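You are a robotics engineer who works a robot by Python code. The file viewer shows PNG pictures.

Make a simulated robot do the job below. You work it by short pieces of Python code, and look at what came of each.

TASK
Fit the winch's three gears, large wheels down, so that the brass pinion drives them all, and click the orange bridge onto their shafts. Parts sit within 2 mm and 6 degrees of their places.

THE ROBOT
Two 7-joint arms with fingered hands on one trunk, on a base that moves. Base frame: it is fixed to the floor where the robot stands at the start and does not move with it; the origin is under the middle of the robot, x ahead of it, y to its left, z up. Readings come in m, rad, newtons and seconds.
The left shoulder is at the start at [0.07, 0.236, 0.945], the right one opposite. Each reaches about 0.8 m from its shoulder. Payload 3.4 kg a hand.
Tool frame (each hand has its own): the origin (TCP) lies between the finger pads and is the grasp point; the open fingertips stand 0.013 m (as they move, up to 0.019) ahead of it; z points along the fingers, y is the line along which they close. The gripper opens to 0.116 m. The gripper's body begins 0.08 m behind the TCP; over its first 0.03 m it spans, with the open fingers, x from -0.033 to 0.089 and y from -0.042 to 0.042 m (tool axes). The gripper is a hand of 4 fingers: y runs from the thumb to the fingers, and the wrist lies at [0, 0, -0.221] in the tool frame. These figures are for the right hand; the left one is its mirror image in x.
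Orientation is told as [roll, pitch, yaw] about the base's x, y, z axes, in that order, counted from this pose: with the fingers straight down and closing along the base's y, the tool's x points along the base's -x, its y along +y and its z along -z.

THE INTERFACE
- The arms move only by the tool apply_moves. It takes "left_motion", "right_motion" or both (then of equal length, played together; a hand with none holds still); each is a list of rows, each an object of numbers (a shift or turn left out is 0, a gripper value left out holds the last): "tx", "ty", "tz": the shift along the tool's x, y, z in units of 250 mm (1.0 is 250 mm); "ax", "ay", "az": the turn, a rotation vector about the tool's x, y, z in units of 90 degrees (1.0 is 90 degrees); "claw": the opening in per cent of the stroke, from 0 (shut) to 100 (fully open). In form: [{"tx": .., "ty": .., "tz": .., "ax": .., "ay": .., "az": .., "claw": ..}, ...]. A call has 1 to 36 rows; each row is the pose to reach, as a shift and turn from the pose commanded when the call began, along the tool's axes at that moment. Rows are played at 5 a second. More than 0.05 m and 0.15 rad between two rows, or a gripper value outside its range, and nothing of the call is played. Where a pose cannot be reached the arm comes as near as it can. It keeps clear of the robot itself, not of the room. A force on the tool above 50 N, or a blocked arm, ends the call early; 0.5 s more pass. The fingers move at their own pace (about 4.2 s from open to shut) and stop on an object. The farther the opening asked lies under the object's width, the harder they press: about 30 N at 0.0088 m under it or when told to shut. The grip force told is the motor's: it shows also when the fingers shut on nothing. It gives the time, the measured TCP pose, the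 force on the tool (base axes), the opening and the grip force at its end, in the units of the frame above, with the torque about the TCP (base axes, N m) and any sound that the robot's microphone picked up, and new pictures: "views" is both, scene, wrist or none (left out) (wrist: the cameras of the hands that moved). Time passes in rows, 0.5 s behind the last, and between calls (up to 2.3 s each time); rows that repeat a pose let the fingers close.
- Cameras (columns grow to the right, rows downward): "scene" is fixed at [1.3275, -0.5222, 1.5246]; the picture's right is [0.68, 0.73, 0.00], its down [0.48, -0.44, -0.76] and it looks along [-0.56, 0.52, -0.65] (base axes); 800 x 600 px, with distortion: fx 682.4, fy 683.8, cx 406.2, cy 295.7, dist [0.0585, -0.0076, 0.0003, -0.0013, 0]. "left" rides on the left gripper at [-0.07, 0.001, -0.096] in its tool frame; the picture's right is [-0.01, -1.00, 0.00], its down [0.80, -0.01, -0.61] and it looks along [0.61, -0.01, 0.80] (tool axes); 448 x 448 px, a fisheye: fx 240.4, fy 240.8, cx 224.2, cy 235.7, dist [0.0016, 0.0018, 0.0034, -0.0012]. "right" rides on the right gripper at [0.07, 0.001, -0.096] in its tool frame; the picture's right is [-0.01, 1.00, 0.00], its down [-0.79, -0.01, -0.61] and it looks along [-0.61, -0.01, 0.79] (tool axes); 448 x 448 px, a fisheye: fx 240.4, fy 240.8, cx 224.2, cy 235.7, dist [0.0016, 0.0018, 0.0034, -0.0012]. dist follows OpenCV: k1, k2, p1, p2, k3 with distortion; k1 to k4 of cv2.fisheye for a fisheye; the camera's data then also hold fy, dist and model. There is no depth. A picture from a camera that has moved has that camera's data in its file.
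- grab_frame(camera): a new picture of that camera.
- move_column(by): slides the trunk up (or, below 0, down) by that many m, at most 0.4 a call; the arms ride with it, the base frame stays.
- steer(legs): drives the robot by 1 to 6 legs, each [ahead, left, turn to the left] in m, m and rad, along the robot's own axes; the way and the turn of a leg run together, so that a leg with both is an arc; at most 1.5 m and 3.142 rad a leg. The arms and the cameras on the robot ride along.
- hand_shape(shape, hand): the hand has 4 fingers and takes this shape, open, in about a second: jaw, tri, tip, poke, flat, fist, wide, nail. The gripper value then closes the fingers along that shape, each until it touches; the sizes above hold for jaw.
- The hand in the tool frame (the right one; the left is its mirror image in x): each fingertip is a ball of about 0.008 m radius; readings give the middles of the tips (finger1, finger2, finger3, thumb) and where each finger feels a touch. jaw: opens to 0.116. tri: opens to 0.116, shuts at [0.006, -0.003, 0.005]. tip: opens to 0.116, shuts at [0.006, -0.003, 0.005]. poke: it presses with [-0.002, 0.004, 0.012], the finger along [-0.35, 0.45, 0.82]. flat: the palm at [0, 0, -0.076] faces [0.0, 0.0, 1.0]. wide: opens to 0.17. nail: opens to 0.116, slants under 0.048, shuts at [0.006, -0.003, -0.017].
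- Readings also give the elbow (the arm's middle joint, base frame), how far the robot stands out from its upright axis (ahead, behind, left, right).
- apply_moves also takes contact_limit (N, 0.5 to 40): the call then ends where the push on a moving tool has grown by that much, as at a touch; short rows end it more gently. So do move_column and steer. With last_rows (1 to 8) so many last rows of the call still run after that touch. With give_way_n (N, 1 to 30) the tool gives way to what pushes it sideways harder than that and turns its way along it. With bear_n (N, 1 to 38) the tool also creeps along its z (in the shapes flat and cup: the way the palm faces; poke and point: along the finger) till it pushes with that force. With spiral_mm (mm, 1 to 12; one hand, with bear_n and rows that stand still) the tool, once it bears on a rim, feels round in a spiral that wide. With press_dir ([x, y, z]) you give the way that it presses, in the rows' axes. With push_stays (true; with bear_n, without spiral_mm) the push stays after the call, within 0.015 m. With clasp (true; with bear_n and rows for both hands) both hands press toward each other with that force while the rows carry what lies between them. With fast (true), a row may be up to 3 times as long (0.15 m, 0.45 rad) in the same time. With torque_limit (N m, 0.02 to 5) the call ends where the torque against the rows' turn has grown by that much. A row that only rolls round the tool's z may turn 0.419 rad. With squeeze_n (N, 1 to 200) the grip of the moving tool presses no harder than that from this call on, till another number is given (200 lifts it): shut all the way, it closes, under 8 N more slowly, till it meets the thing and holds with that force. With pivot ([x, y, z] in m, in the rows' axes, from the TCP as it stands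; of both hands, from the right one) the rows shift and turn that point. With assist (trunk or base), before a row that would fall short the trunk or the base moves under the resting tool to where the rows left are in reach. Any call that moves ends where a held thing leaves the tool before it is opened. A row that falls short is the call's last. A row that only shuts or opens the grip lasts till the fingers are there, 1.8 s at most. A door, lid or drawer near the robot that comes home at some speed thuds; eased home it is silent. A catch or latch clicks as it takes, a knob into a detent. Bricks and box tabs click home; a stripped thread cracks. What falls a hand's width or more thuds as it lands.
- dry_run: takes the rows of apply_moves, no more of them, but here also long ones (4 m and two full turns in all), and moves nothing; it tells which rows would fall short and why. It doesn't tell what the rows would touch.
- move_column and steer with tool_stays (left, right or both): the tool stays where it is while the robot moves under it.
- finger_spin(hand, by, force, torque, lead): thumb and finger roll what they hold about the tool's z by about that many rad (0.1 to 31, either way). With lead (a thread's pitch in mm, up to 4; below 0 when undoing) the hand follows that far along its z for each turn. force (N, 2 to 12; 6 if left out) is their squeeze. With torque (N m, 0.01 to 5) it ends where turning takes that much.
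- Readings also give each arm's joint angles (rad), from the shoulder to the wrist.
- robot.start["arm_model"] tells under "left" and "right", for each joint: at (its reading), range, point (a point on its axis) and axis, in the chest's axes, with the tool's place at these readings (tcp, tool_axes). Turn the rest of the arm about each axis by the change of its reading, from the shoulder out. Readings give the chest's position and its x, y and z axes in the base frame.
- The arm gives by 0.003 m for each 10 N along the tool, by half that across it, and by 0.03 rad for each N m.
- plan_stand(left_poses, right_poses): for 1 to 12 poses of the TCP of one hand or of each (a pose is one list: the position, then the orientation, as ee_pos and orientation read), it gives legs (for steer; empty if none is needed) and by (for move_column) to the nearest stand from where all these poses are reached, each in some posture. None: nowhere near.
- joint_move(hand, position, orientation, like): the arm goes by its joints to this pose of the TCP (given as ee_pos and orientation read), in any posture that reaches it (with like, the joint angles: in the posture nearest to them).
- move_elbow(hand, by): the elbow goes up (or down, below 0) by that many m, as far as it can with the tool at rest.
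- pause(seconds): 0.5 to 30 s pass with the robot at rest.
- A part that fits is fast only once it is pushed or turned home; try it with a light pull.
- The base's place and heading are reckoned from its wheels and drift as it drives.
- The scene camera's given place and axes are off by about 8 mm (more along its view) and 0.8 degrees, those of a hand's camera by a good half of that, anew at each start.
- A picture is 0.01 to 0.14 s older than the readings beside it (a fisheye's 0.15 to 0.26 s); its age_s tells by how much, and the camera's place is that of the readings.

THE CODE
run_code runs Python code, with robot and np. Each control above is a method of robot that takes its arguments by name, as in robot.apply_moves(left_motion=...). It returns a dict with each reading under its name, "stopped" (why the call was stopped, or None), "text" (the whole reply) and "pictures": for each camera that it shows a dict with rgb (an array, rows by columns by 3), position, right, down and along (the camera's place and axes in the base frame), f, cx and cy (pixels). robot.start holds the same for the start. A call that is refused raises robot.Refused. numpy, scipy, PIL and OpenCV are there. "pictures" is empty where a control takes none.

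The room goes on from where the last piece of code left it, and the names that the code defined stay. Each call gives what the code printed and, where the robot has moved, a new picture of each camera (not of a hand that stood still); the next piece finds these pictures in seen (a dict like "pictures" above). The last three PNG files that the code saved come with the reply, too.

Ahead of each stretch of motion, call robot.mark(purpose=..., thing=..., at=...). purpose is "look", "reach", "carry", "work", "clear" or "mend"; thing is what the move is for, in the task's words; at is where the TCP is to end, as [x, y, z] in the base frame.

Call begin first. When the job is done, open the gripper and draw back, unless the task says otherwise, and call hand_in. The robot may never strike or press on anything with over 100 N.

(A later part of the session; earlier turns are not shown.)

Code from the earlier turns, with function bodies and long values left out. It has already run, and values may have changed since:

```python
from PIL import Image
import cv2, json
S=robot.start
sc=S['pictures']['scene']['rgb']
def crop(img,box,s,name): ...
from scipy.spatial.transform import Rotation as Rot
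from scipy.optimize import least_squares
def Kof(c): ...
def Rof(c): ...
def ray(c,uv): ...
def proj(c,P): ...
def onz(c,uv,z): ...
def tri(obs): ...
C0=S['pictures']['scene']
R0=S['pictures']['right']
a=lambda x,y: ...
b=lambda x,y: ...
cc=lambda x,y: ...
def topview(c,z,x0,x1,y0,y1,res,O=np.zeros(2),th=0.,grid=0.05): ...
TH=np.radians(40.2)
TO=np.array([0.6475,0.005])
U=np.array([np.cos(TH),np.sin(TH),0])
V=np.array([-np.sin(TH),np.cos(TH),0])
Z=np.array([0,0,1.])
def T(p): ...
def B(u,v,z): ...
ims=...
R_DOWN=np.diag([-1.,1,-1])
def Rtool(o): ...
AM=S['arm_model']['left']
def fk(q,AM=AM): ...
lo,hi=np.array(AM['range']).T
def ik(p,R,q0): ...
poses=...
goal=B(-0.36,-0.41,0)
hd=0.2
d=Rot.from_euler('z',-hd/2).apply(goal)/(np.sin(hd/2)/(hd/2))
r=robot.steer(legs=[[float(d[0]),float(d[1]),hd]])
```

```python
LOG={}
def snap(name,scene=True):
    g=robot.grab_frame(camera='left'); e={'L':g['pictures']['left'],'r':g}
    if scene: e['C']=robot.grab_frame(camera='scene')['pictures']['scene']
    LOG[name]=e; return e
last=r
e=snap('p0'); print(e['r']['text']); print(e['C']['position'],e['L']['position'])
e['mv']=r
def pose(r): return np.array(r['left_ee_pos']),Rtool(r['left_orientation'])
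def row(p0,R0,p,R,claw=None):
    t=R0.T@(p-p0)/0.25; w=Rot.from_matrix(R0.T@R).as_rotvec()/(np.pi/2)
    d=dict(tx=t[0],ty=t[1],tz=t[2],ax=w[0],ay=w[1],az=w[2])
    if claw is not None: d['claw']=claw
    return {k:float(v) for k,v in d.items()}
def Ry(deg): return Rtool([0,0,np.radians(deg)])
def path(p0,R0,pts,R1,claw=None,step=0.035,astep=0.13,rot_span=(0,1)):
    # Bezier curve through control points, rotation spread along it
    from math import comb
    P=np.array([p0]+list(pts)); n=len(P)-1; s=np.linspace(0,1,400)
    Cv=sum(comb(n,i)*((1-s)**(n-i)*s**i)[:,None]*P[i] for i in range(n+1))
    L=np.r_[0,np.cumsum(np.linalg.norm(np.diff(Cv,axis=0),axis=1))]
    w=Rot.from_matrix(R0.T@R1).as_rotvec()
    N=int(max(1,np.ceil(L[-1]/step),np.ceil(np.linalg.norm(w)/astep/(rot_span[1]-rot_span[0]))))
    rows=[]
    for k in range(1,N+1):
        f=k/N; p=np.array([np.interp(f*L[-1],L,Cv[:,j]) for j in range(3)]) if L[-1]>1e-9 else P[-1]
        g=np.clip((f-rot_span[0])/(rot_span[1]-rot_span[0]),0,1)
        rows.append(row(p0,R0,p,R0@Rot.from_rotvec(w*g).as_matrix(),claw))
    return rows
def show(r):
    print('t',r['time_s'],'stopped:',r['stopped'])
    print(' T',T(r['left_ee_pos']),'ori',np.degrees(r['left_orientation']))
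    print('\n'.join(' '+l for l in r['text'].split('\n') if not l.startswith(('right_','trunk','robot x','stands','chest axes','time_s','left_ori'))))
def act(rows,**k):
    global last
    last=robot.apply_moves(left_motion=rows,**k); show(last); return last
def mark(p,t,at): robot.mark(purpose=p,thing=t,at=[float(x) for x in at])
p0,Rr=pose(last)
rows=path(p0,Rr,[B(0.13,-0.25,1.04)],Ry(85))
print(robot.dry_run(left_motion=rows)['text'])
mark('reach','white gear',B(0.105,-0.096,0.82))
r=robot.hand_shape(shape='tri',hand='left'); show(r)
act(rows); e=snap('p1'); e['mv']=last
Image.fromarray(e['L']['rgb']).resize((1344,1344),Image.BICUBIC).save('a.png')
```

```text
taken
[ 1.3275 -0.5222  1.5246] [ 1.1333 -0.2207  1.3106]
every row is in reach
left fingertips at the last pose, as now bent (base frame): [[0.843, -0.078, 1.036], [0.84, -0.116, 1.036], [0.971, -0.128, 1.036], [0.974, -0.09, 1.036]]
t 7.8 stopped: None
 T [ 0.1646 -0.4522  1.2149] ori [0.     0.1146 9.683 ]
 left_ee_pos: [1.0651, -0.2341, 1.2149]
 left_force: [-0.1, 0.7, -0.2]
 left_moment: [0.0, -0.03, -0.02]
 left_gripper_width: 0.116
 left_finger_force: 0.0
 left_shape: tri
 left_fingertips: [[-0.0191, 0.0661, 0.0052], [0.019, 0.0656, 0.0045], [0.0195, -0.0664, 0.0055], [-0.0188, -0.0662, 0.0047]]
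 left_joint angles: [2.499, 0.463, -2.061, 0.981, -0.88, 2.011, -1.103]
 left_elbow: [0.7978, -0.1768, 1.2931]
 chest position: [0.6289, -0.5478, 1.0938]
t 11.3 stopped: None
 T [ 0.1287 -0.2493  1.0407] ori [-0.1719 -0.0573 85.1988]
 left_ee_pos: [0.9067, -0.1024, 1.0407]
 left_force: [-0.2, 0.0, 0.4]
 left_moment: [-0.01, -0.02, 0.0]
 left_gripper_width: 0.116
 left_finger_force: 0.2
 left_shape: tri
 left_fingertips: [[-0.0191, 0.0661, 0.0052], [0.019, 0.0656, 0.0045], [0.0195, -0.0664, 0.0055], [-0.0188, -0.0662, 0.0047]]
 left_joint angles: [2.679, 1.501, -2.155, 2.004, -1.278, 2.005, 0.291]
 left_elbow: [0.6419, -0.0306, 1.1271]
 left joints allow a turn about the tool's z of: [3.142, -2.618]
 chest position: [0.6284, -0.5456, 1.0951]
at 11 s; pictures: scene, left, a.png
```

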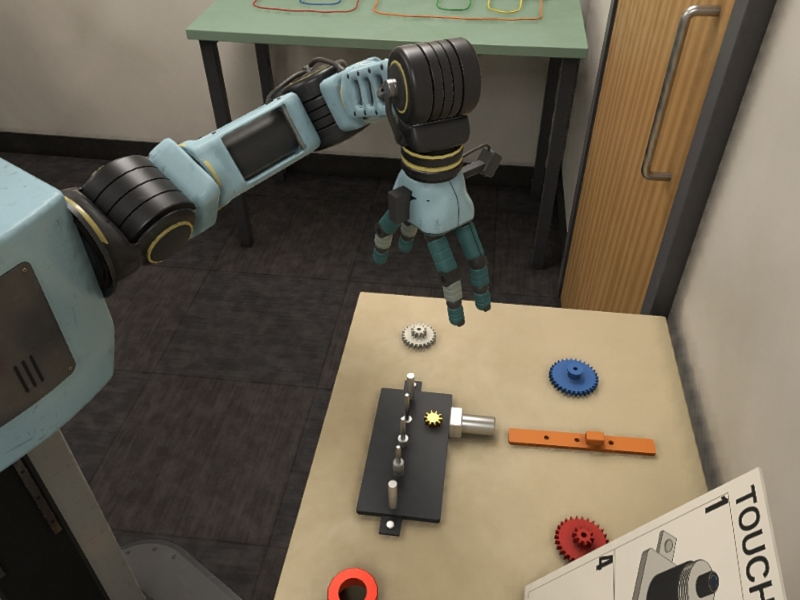

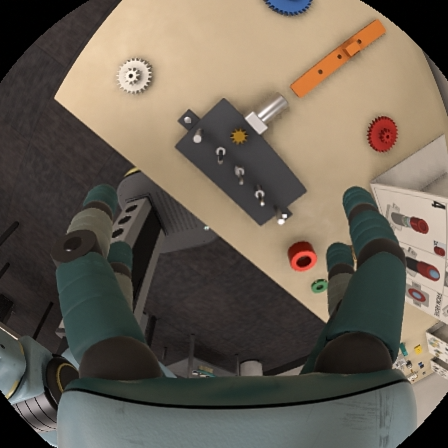

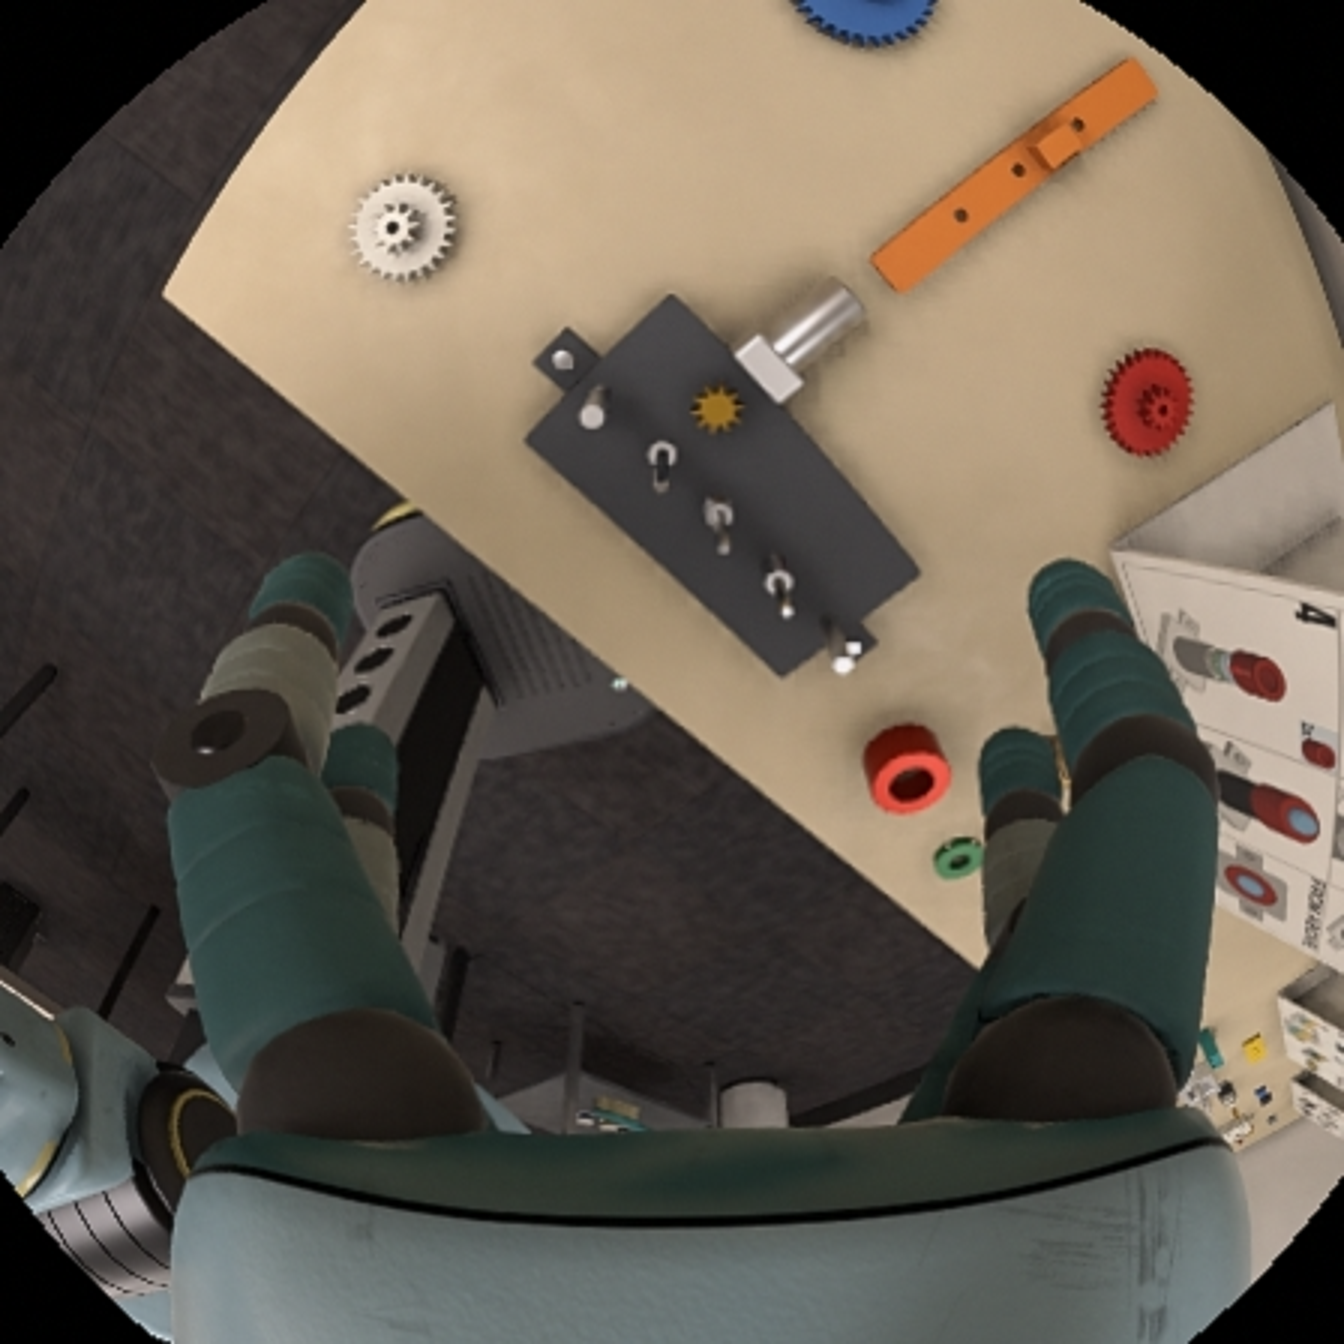

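```python
x3=lambda x,y:(x/3-.5,y/3-.5)
L1=LOG['p1']['L']
print(T(onz(L1,x3(393,228),0.82)),T(onz(L1,x3(661,486),0.857)),T(onz(L1,x3(162,294),0.8)))
for k in LOG:
    p,R=pose(LOG[k]['mv']);c=LOG[k]['L'];print(k,R.T@(c['position']-p),(R.T@Rof(c)).ravel())
p0,Rr=pose(last)
act(path(p0,Rr,[B(0.112,-0.19,0.93)],Ry(115),claw=45)); e=snap('p2'); e['mv']=last
Image.fromarray(e['L']['rgb']).resize((1344,1344),Image.BICUBIC).save('a.png')
```

```text
[ 0.1031 -0.1081  0.82  ] [ 0.1041 -0.269   0.857 ] [-0.0017 -0.0118  0.8   ]
p0 [-0.0703  0.0002 -0.095 ] [-0.0126  0.7931  0.6089 -1.     -0.0091 -0.0087 -0.0014 -0.6091  0.7931]
p1 [-0.0687 -0.0006 -0.0956] [-0.0087  0.7948  0.6067 -1.     -0.0074 -0.0047  0.0008 -0.6068  0.7949]
t 13.3 stopped: None
 T [ 0.1098 -0.1884  0.9303] ori [  0.4011   0.1146 114.8207]
 left_ee_pos: [0.853, -0.068, 0.9303]
 left_force: [-0.3, 0.8, -0.1]
 left_moment: [0.0, -0.01, -0.01]
 left_gripper_width: 0.0512
 left_finger_force: 0.0
 left_shape: tri
 left_fingertips: [[-0.0186, 0.0346, 0.0047], [0.0188, 0.0333, 0.0049], [0.0188, -0.0338, 0.0046], [-0.0188, -0.0338, 0.0053]]
 left_joint angles: [2.084, 1.888, -1.796, 2.213, -1.534, 1.878, 0.609]
 left_elbow: [0.5622, -0.043, 1.0631]
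 left joints allow a turn about the tool's z of: [3.491, -2.269]
 chest position: [0.628, -0.5455, 1.0954]
at 13 s; pictures: scene, left, a.png
```

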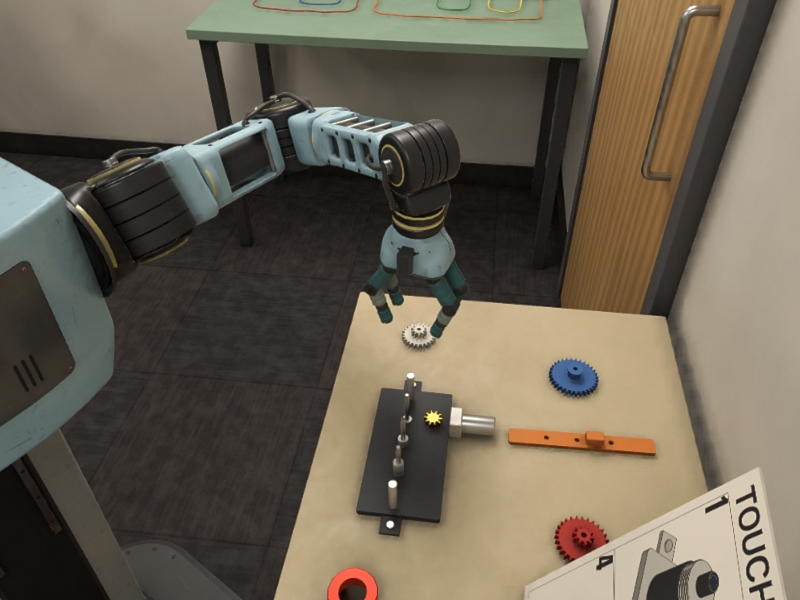

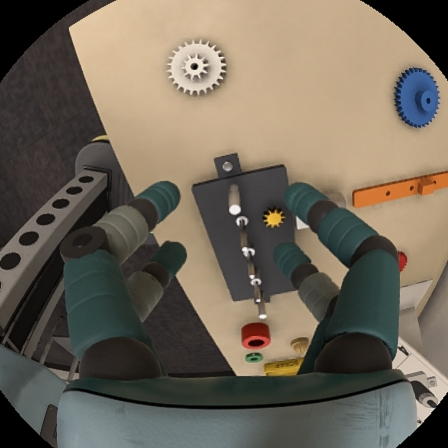

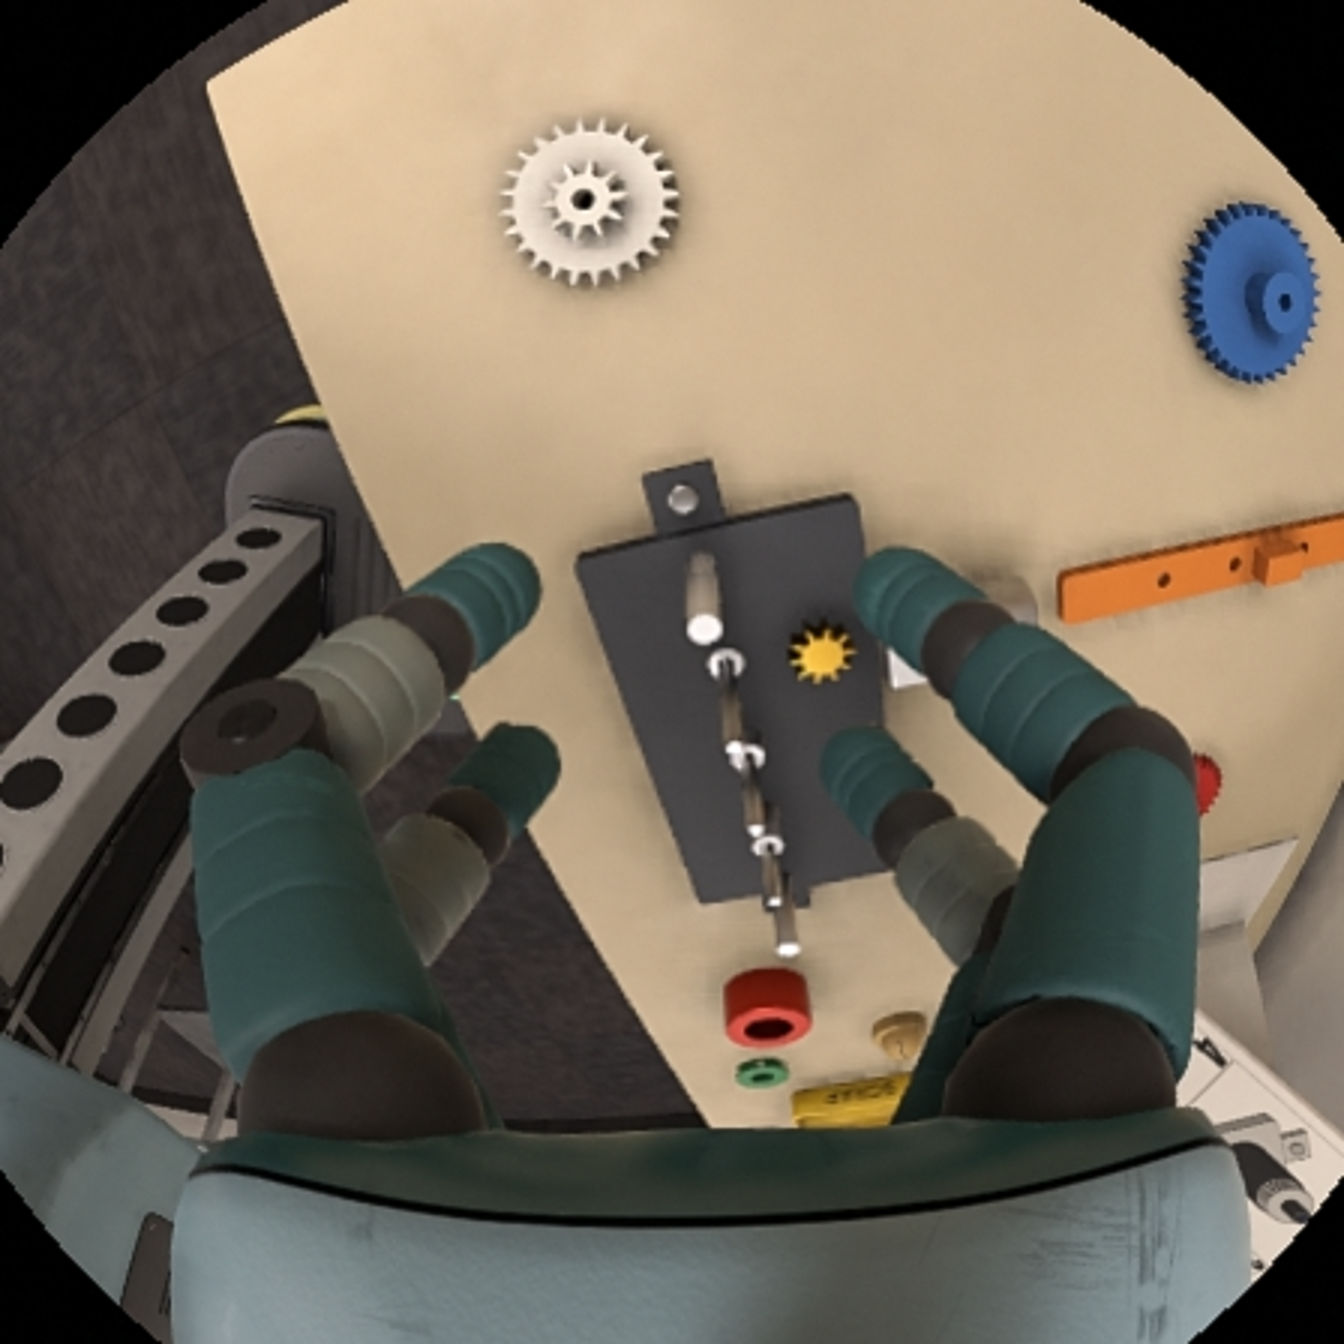

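```python
L2=LOG['p2']['L']
print(T(onz(L2,x3(584,200),0.82)), T(tri([(L2,x3(584,200)),(L1,x3(393,228))])[0]))
p0,Rr=pose(last)
act(path(p0,Rr,[B(0.105,-0.12,0.915),B(0.103,-0.108,0.87)],Ry(130),claw=28,step=0.025)); e=snap('p3'); e['mv']=last
Image.fromarray(e['L']['rgb']).resize((1344,1344),Image.BICUBIC).save('a.png')
```

```text
[ 0.1078 -0.1065  0.82  ] [ 0.1062 -0.1081  0.8243]
t 14.9 stopped: None
 T [ 0.1046 -0.1083  0.8696] ori [ -0.1719  -0.2865 130.0041]
 left_ee_pos: [0.7973, -0.0102, 0.8696]
 left_force: [0.1, -0.1, -0.5]
 left_moment: [0.0, 0.03, 0.01]
 left_gripper_width: 0.0307
 left_finger_force: 0.1
 left_shape: tri
 left_fingertips: [[-0.0189, 0.0247, 0.0052], [0.0191, 0.0248, 0.0054], [0.0194, -0.0252, 0.0048], [-0.0187, -0.0237, 0.0056]]
 left_joint angles: [1.78, 2.121, -1.714, 2.166, -1.648, 1.662, 0.578]
 left_elbow: [0.4956, -0.0762, 1.0657]
 left joints allow a turn about the tool's z of: [3.491, -2.443]
 chest position: [0.6268, -0.546, 1.0941]
at 15 s; pictures: scene, left, a.png
```

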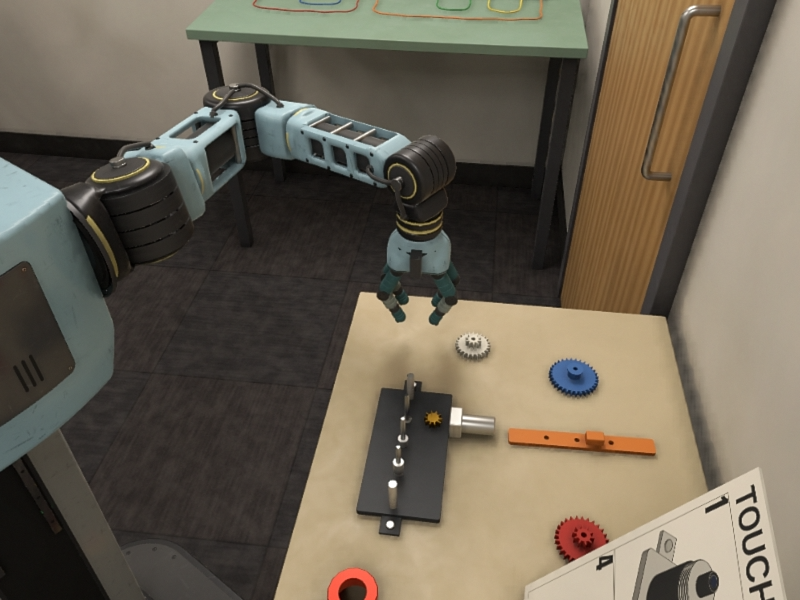

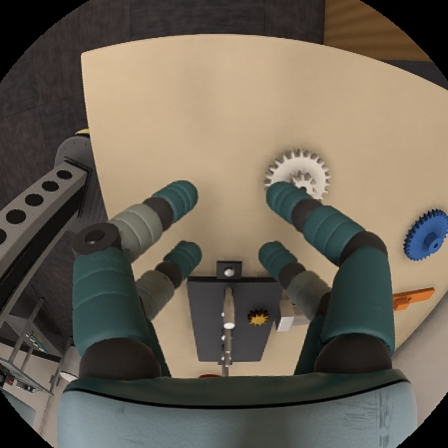

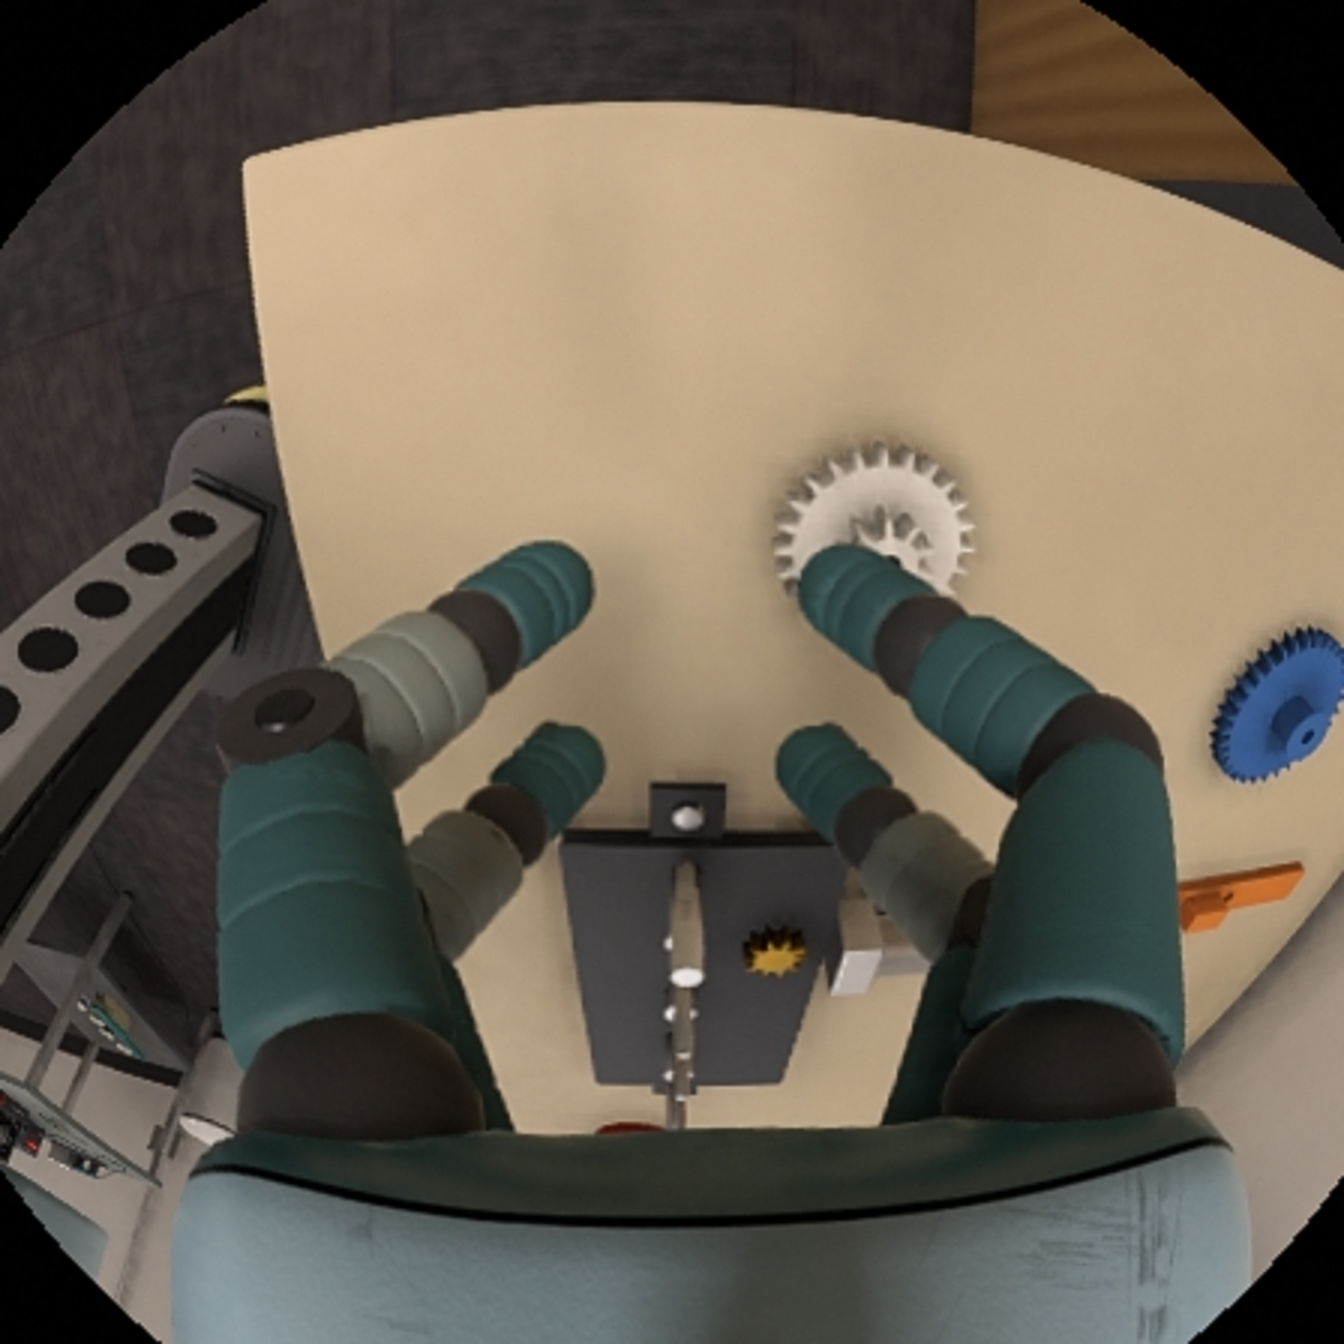

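```python
OBS={}
OBS['C']=dict(postA=b(394,94),postB=b(286,744),t1=b(372,207),t3=b(318,521),c2=b(349,469),c3=b(320,612),pin=b(530,346),scB=b(270,987),
  k1=b(218,167),k2=b(644,207),k3=b(570,958),k4=b(70,903),h1=a(679,442),h2=a(770,450),h3=a(873,458),blue=a(766,236),red=a(791,735),w0=a(297,118),tc=a(121,7))
OBS['p1']=dict(postA=x3(592,416),postB=x3(843,664),t1=x3(661,486),t2=x3(724,549),t3=x3(788,611),c1=x3(662,455),c2=x3(719,514),c3=x3(779,583),pin=x3(717,410),scA=x3(563,360),
  k1=x3(525,440),k2=x3(671,294),k3=x3(920,573),k4=x3(783,678),h1=x3(961,215),h2=x3(1019,170),h3=x3(1078,124),red=x3(1163,410),w0=x3(393,228),tc=x3(162,294))
OBS['p2']=dict(postA=x3(705,628),postB=x3(788,949),t1=x3(734,748),t2=x3(756,831),t3=x3(775,902),c1=x3(726,663),c3=x3(767,846),pin=x3(822,657),scA=x3(683,499),
  k1=x3(577,561),k2=x3(855,498),k4=x3(699,904),h1=x3(1164,580),h2=x3(1235,564),blue=x3(1285,302),w0=x3(584,200),tc=x3(206,85))
OBS['p3']=dict(postA=x3(687,977),pin=x3(775,960),scA=x3(687,817),k1=x3(560,843),k3=x3(781,1084),k4=x3(596,1083),blue=x3(1308,737),tc=x3(244,160))
CAM={'C':C0}
for k in LOG: CAM[k]=LOG[k]['L']
HEp=np.array([-0.07,0.001,-0.096])
HER=np.mean([pose(LOG[k]['mv'])[1].T@Rof(LOG[k]['L']) for k in LOG],0); u_,_,v_=np.linalg.svd(HER);HER=u_@v_
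print(HER,[pose(LOG[k]['mv'])[1].T@(LOG[k]['L']['position']-pose(LOG[k]['mv'])[0]) for k in LOG])
def withpose(c,p,R):
    d=dict(c);d['position']=p;d['right'],d['down'],d['along']=R.T;return d
def orth(R): u_,_,v_=np.linalg.svd(R);return u_@v_
def adj(c,x):
    R=orth(Rof(c));return withpose(c,c['position']+R@x[:3],R@Rot.from_rotvec(x[3:]).as_matrix())
def mosaic(c,pts,name,h=12,s=10,cols=5,extra=None):
    tiles=[]
    for n,uv in pts.items():
        M=np.array([[1/s,0,uv[0]-h],[0,1/s,uv[1]-h]])
        t=cv2.warpAffine(c['rgb'],M,(2*h*s,2*h*s),flags=cv2.INTER_CUBIC|cv2.WARP_INVERSE_MAP)
        cv2.drawMarker(t,(h*s,h*s),(0,255,0),cv2.MARKER_CROSS,14,1);cv2.putText(t,n,(3,14),0,.5,(0,255,255),1);t[0]=0;t[:,0]=0
        tiles.append(t)
    while len(tiles)%cols: tiles.append(tiles[0]*0)
    Image.fromarray(np.vstack([np.hstack(tiles[i:i+cols]) for i in range(0,len(tiles),cols)])).save(name)
mosaic(C0,OBS['C'],'a.png');mosaic(CAM['p1'],OBS['p1'],'b.png');mosaic(CAM['p2'],OBS['p2'],'c.png')
g=[robot.grab_frame(camera='left')['pictures']['left'] for _ in range(3)]
print([x['position'] for x in g],CAM['p3']['position'],np.abs(g[0]['rgb'].astype(int)-g[1]['rgb']).mean())
```

```text
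[[-0.0096  0.7944  0.6074]
 [-1.     -0.007  -0.0066]
 [-0.0009 -0.6074  0.7944]] [array([-0.0703,  0.0002, -0.095 ]), array([-0.0687, -0.0006, -0.0956]), array([-0.0678, -0.0004, -0.0956]), array([-0.0685, -0.    , -0.0963])]
[array([0.7535, 0.0416, 0.9662]), array([0.7535, 0.0416, 0.9662]), array([0.7535, 0.0416, 0.9662])] [0.7534 0.0417 0.9662] 2.5670655957695576
at 15 s; pictures: a.png, b.png, c.png
```

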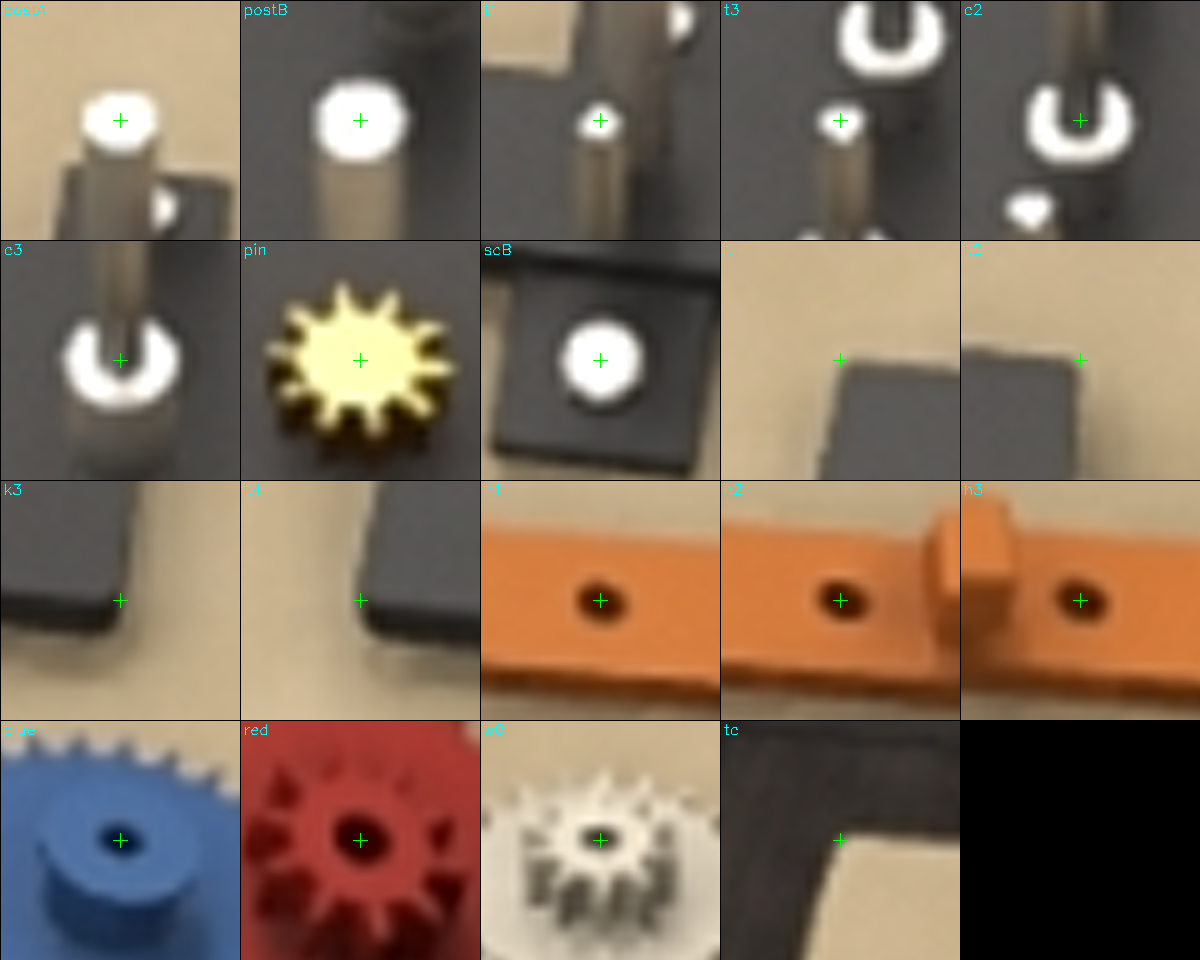

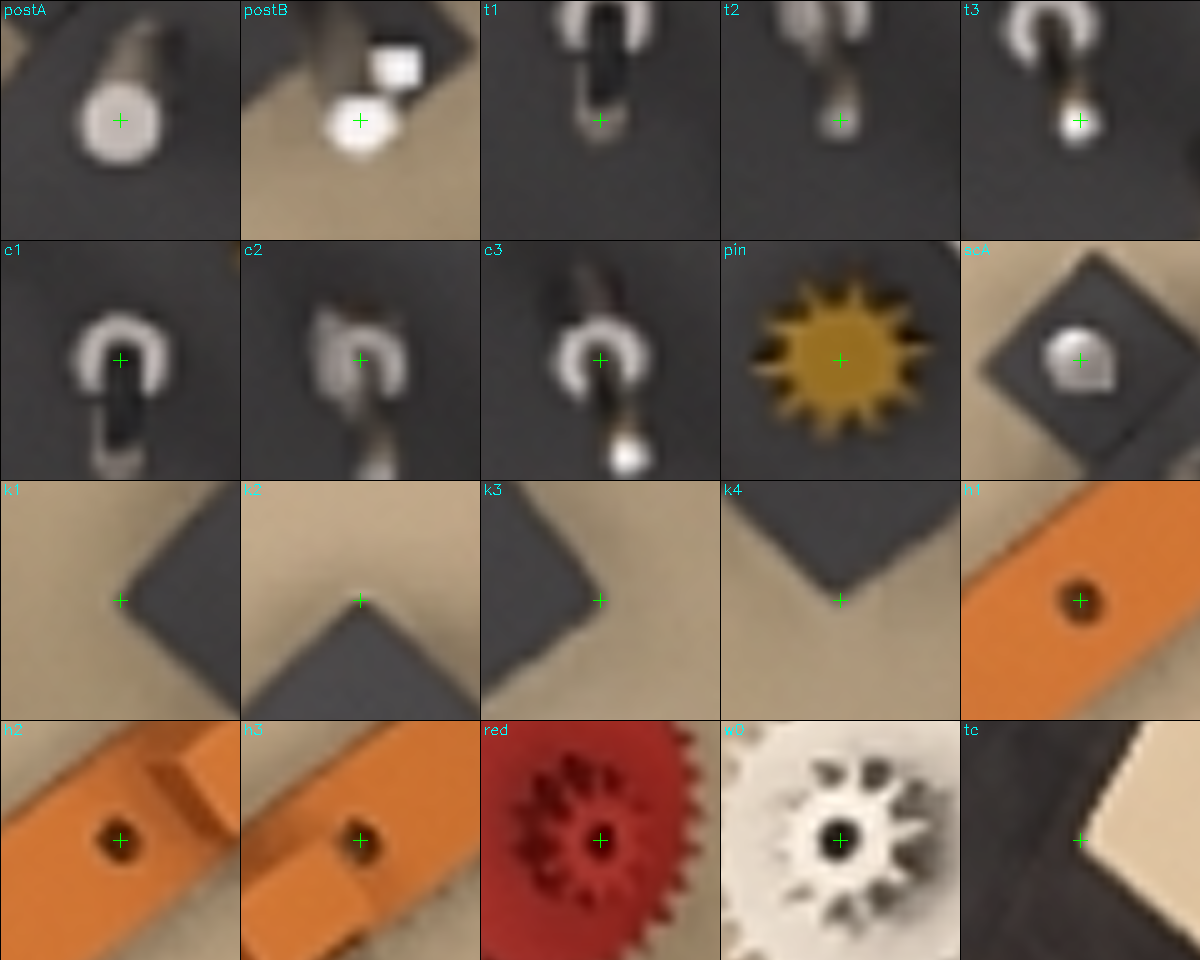

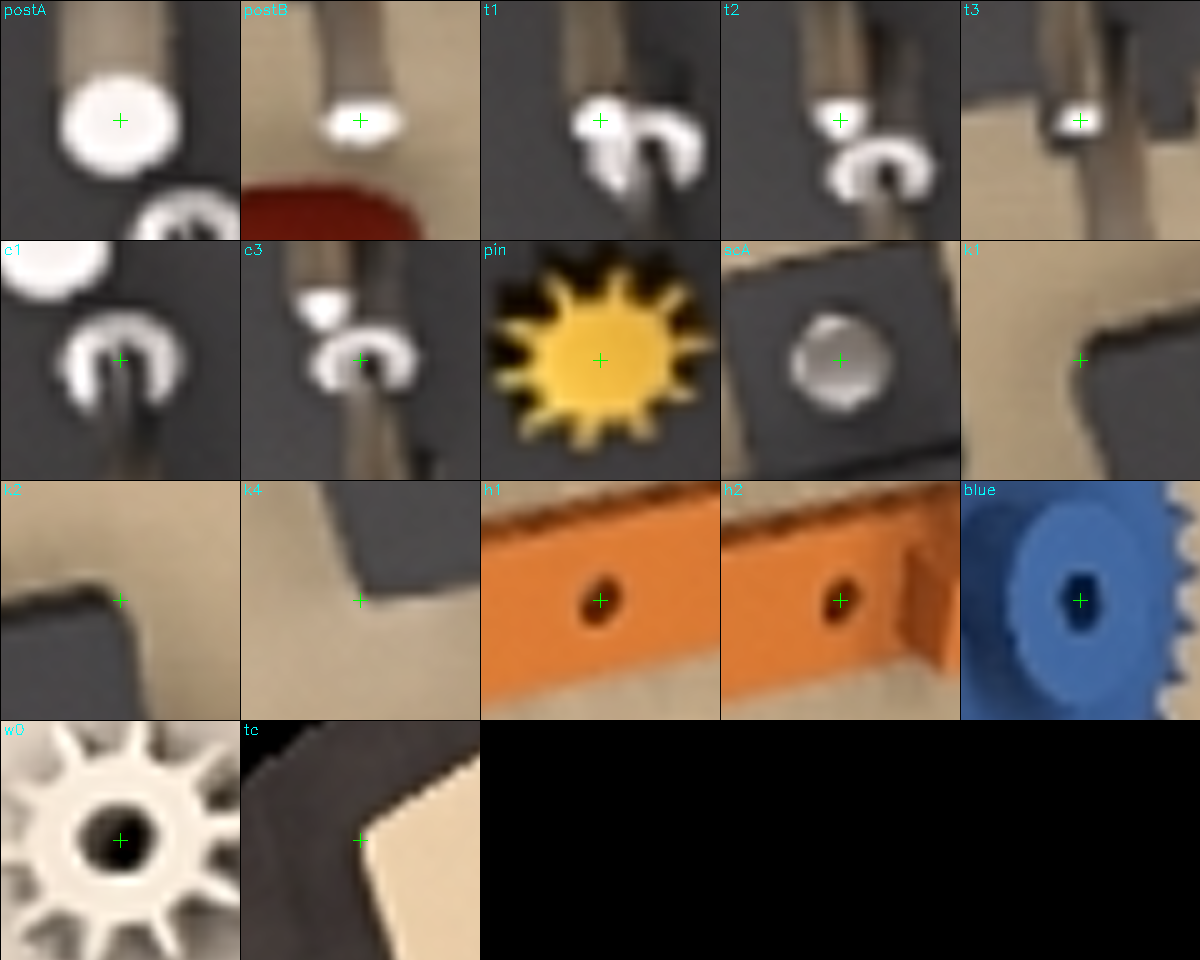

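```python
def nud(v,n,dx,dy): OBS[v][n]=(OBS[v][n][0]+dx,OBS[v][n][1]+dy)
nud('p2','postA',0,.4);nud('p2','c1',.1,.4);nud('p2','c3',.3,.2);nud('p2','w0',-.25,-.1);nud('p2','postB',.1,.2);nud('p1','postA',0,.2);nud('p1','postB',.1,.3);nud('p1','h1',0,.2);nud('p1','h2',-.1,.2);nud('p1','h3',-.1,.3);nud('p1','w0',-.2,0);nud('C','h1',.1,.3);nud('C','h2',.3,.1);nud('C','h3',.2,.1);nud('C','w0',0,-.2);nud('C','pin',0,-.1)
OBS['p0']=dict(h1=(122.3,113.3),blue=(76.3,129.7),red=(167.2,63.3),pin=(158.7,169.7),postA=(151,194.6),postB=(214,159),scB=(225,148))
def BA(verbose=True,extra_views=None):
    global HE,PT,CA
    views=list(OBS);names=sorted({n for v in views for n in OBS[v] if sum(n in OBS[w] for w in views)>1})
    P0=np.array([PT[n] if n in PT else tri([(CAM[v],OBS[v][n]) for v in views if n in OBS[v]])[0] for n in names])
    nv=len(views)
    def unpack(x):
        he=x[:6];cv=x[6:6+6*nv].reshape(nv,6);P=x[6+6*nv:].reshape(-1,3)
        return he,cv,{v:(adj(CAM[v],cv[i]) if v=='C' else adj(adj(CAM[v],he),cv[i])) for i,v in enumerate(views)},dict(zip(names,P))
    def f(x):
        he,cv,cs,P=unpack(x);res=[he[:3]/.004,he[3:]/.008]
        for i,v in enumerate(views):
            res+= [cv[i,:3]/.03,cv[i,3:]/.03] if v=='C' else [cv[i,:3]/.0006,cv[i,3:]/.002]
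            ns=[n for n in OBS[v] if n in P]
            sg=np.array([.6 if (n[0] in 'kt' or v=='p0') else .25 for n in ns])[:,None]
            res.append(((proj(cs[v],[P[n] for n in ns])-np.array([OBS[v][n] for n in ns]))/sg).ravel())
        for grp in (['k1','k2','k3','k4'],['postA','postB'],['t1','t2','t3'],['h1','h2','h3']):
            zs=np.array([P[n][2] for n in grp]);res.append((zs-zs.mean())/.0002)
        for i in '123':
            if 'c'+i in P: res.append((P['t'+i][:2]-P['c'+i][:2])/.0002)
        return np.concatenate(res)
    r=least_squares(f,np.r_[np.zeros(6+6*nv),P0.ravel()],loss='soft_l1',x_scale=.001)
    HE,cv,CA,PT=unpack(r.x)
    cov=np.linalg.inv(r.jac.T@r.jac);sd=np.sqrt(np.diag(cov))
    print('cost',r.cost,'HE',HE,'sd',sd[:6])
    if verbose:
        for i,v in enumerate(views): print(v,cv[i],{n:round(float(np.linalg.norm(proj(CA[v],PT[n])-OBS[v][n])),1) for n in OBS[v] if n in PT})
        for n in names: print(n,T(PT[n]))
PT={}
BA()
def draw(c,curves,name,box=None,s=3,dots=()):
    H,W=c['rgb'].shape[:2]
    if box is None: box=(0,0,W,H)
    im=np.array(Image.fromarray(c['rgb']).crop(box).resize(((box[2]-box[0])*s,(box[3]-box[1])*s),Image.BICUBIC))
    for P in curves:
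        uv=(proj(c,P)-box[:2]+.5)*s-.5
        cv2.polylines(im,[np.round(uv*16).astype(np.int32)],False,(0,255,0),1,cv2.LINE_AA,4)
    for P in dots:
        uv=(proj(c,P)-box[:2]+.5)*s-.5;cv2.circle(im,tuple(np.round(uv*16).astype(int)),32,(255,0,255),-1,cv2.LINE_AA,4)
    if name: Image.fromarray(im).save(name)
    return im
def circ(p,r,n=Z,N=60):
    n=np.array(n)/np.linalg.norm(n);e1=np.cross(n,[0.3,1,0.01]);e1/=np.linalg.norm(e1);e2=np.cross(n,e1);t=np.linspace(0,2*np.pi,N)[:,None]
    return p+r*(np.cos(t)*e1+np.sin(t)*e2)
p,R=pose(last);c=CA['p3']
tips=[p+R@np.array([sx*.019,sy*.0243,.005]) for sx in(-1,1) for sy in (-1,1)]
draw(c,[circ(t,.008,t-c['position']) for t in tips],'a.png',(130,140,340,350),6)
c=CAM['p3']
draw(c,[circ(t,.008,t-c['position']) for t in tips],'b.png',(130,140,340,350),6);
```

```text
cost 23.4974899880425 HE [-0.0039 -0.0007 -0.0007  0.0118 -0.0021  0.0026] sd [0.0022 0.0029 0.0034 0.0029 0.0048 0.0059]
C [-0.0077  0.002   0.0114 -0.0041  0.0049  0.0068] {'postA': 0.1, 'postB': 0.1, 't1': 0.1, 't3': 0.2, 'c2': 0.1, 'c3': 0.0, 'pin': 0.3, 'scB': 0.0, 'k1': 0.8, 'k2': 0.4, 'k3': 0.2, 'k4': 0.1, 'h1': 0.0, 'h2': 0.0, 'h3': 0.1, 'blue': 0.1, 'red': 0.0, 'w0': 0.1, 'tc': 0.1}
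p1 [ 0.0005 -0.0001 -0.0001  0.0007  0.0017  0.002 ] {'postA': 0.2, 'postB': 0.0, 't1': 0.3, 't2': 0.3, 't3': 0.5, 'c1': 0.1, 'c2': 0.3, 'c3': 0.1, 'pin': 0.1, 'scA': 0.1, 'k1': 0.4, 'k2': 0.2, 'k3': 0.4, 'k4': 0.4, 'h1': 0.0, 'h2': 0.1, 'h3': 0.1, 'red': 0.1, 'w0': 0.1, 'tc': 0.3}
p2 [-0.0004  0.0002 -0.0009 -0.0005 -0.0011  0.0029] {'postA': 0.1, 'postB': 0.0, 't1': 0.1, 't2': 0.4, 't3': 0.3, 'c1': 0.1, 'c3': 0.1, 'pin': 0.1, 'scA': 0.1, 'k1': 0.8, 'k2': 0.2, 'k4': 0.5, 'h1': 0.0, 'h2': 0.1, 'blue': 0.1, 'w0': 0.0, 'tc': 0.4}
p3 [-0.     -0.0002  0.0008  0.0008 -0.001  -0.0027] {'postA': 0.0, 'pin': 0.1, 'scA': 0.0, 'k1': 0.3, 'k3': 0.5, 'k4': 0.1, 'blue': 0.2, 'tc': 0.1}
p0 [-0.0001  0.      0.0001 -0.0005  0.0004 -0.0017] {'h1': 1.9, 'blue': 1.9, 'red': 0.6, 'pin': 0.6, 'postA': 1.3, 'postB': 0.7, 'scB': 0.8}
blue [ 0.3281 -0.1589  0.8194]
c1 [ 0.1048 -0.2638  0.8088]
c2 [ 0.1044 -0.3018  0.8165]
c3 [ 0.1035 -0.3447  0.8261]
h1 [ 0.2856 -0.2706  0.8042]
h2 [ 0.3241 -0.27    0.8042]
h3 [ 0.3666 -0.2691  0.8042]
k1 [ 0.0644 -0.2121  0.8052]
k2 [ 0.1608 -0.2131  0.8052]
k3 [ 0.1586 -0.4025  0.8052]
k4 [ 0.0613 -0.4014  0.8052]
pin [ 0.1389 -0.2645  0.8161]
postA [ 0.1053 -0.2244  0.8483]
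postB [ 0.1029 -0.3903  0.8482]
red [ 0.3185 -0.4093  0.8164]
scA [ 0.1055 -0.2001  0.8047]
scB [ 0.1022 -0.4139  0.8035]
t1 [ 0.1048 -0.2637  0.8557]
t2 [ 0.1044 -0.3019  0.8558]
t3 [ 0.1036 -0.3446  0.8557]
tc [-0.0012 -0.0038  0.7958]
w0 [ 0.1043 -0.1011  0.8164]
at 15 s; pictures: a.png, b.png
```

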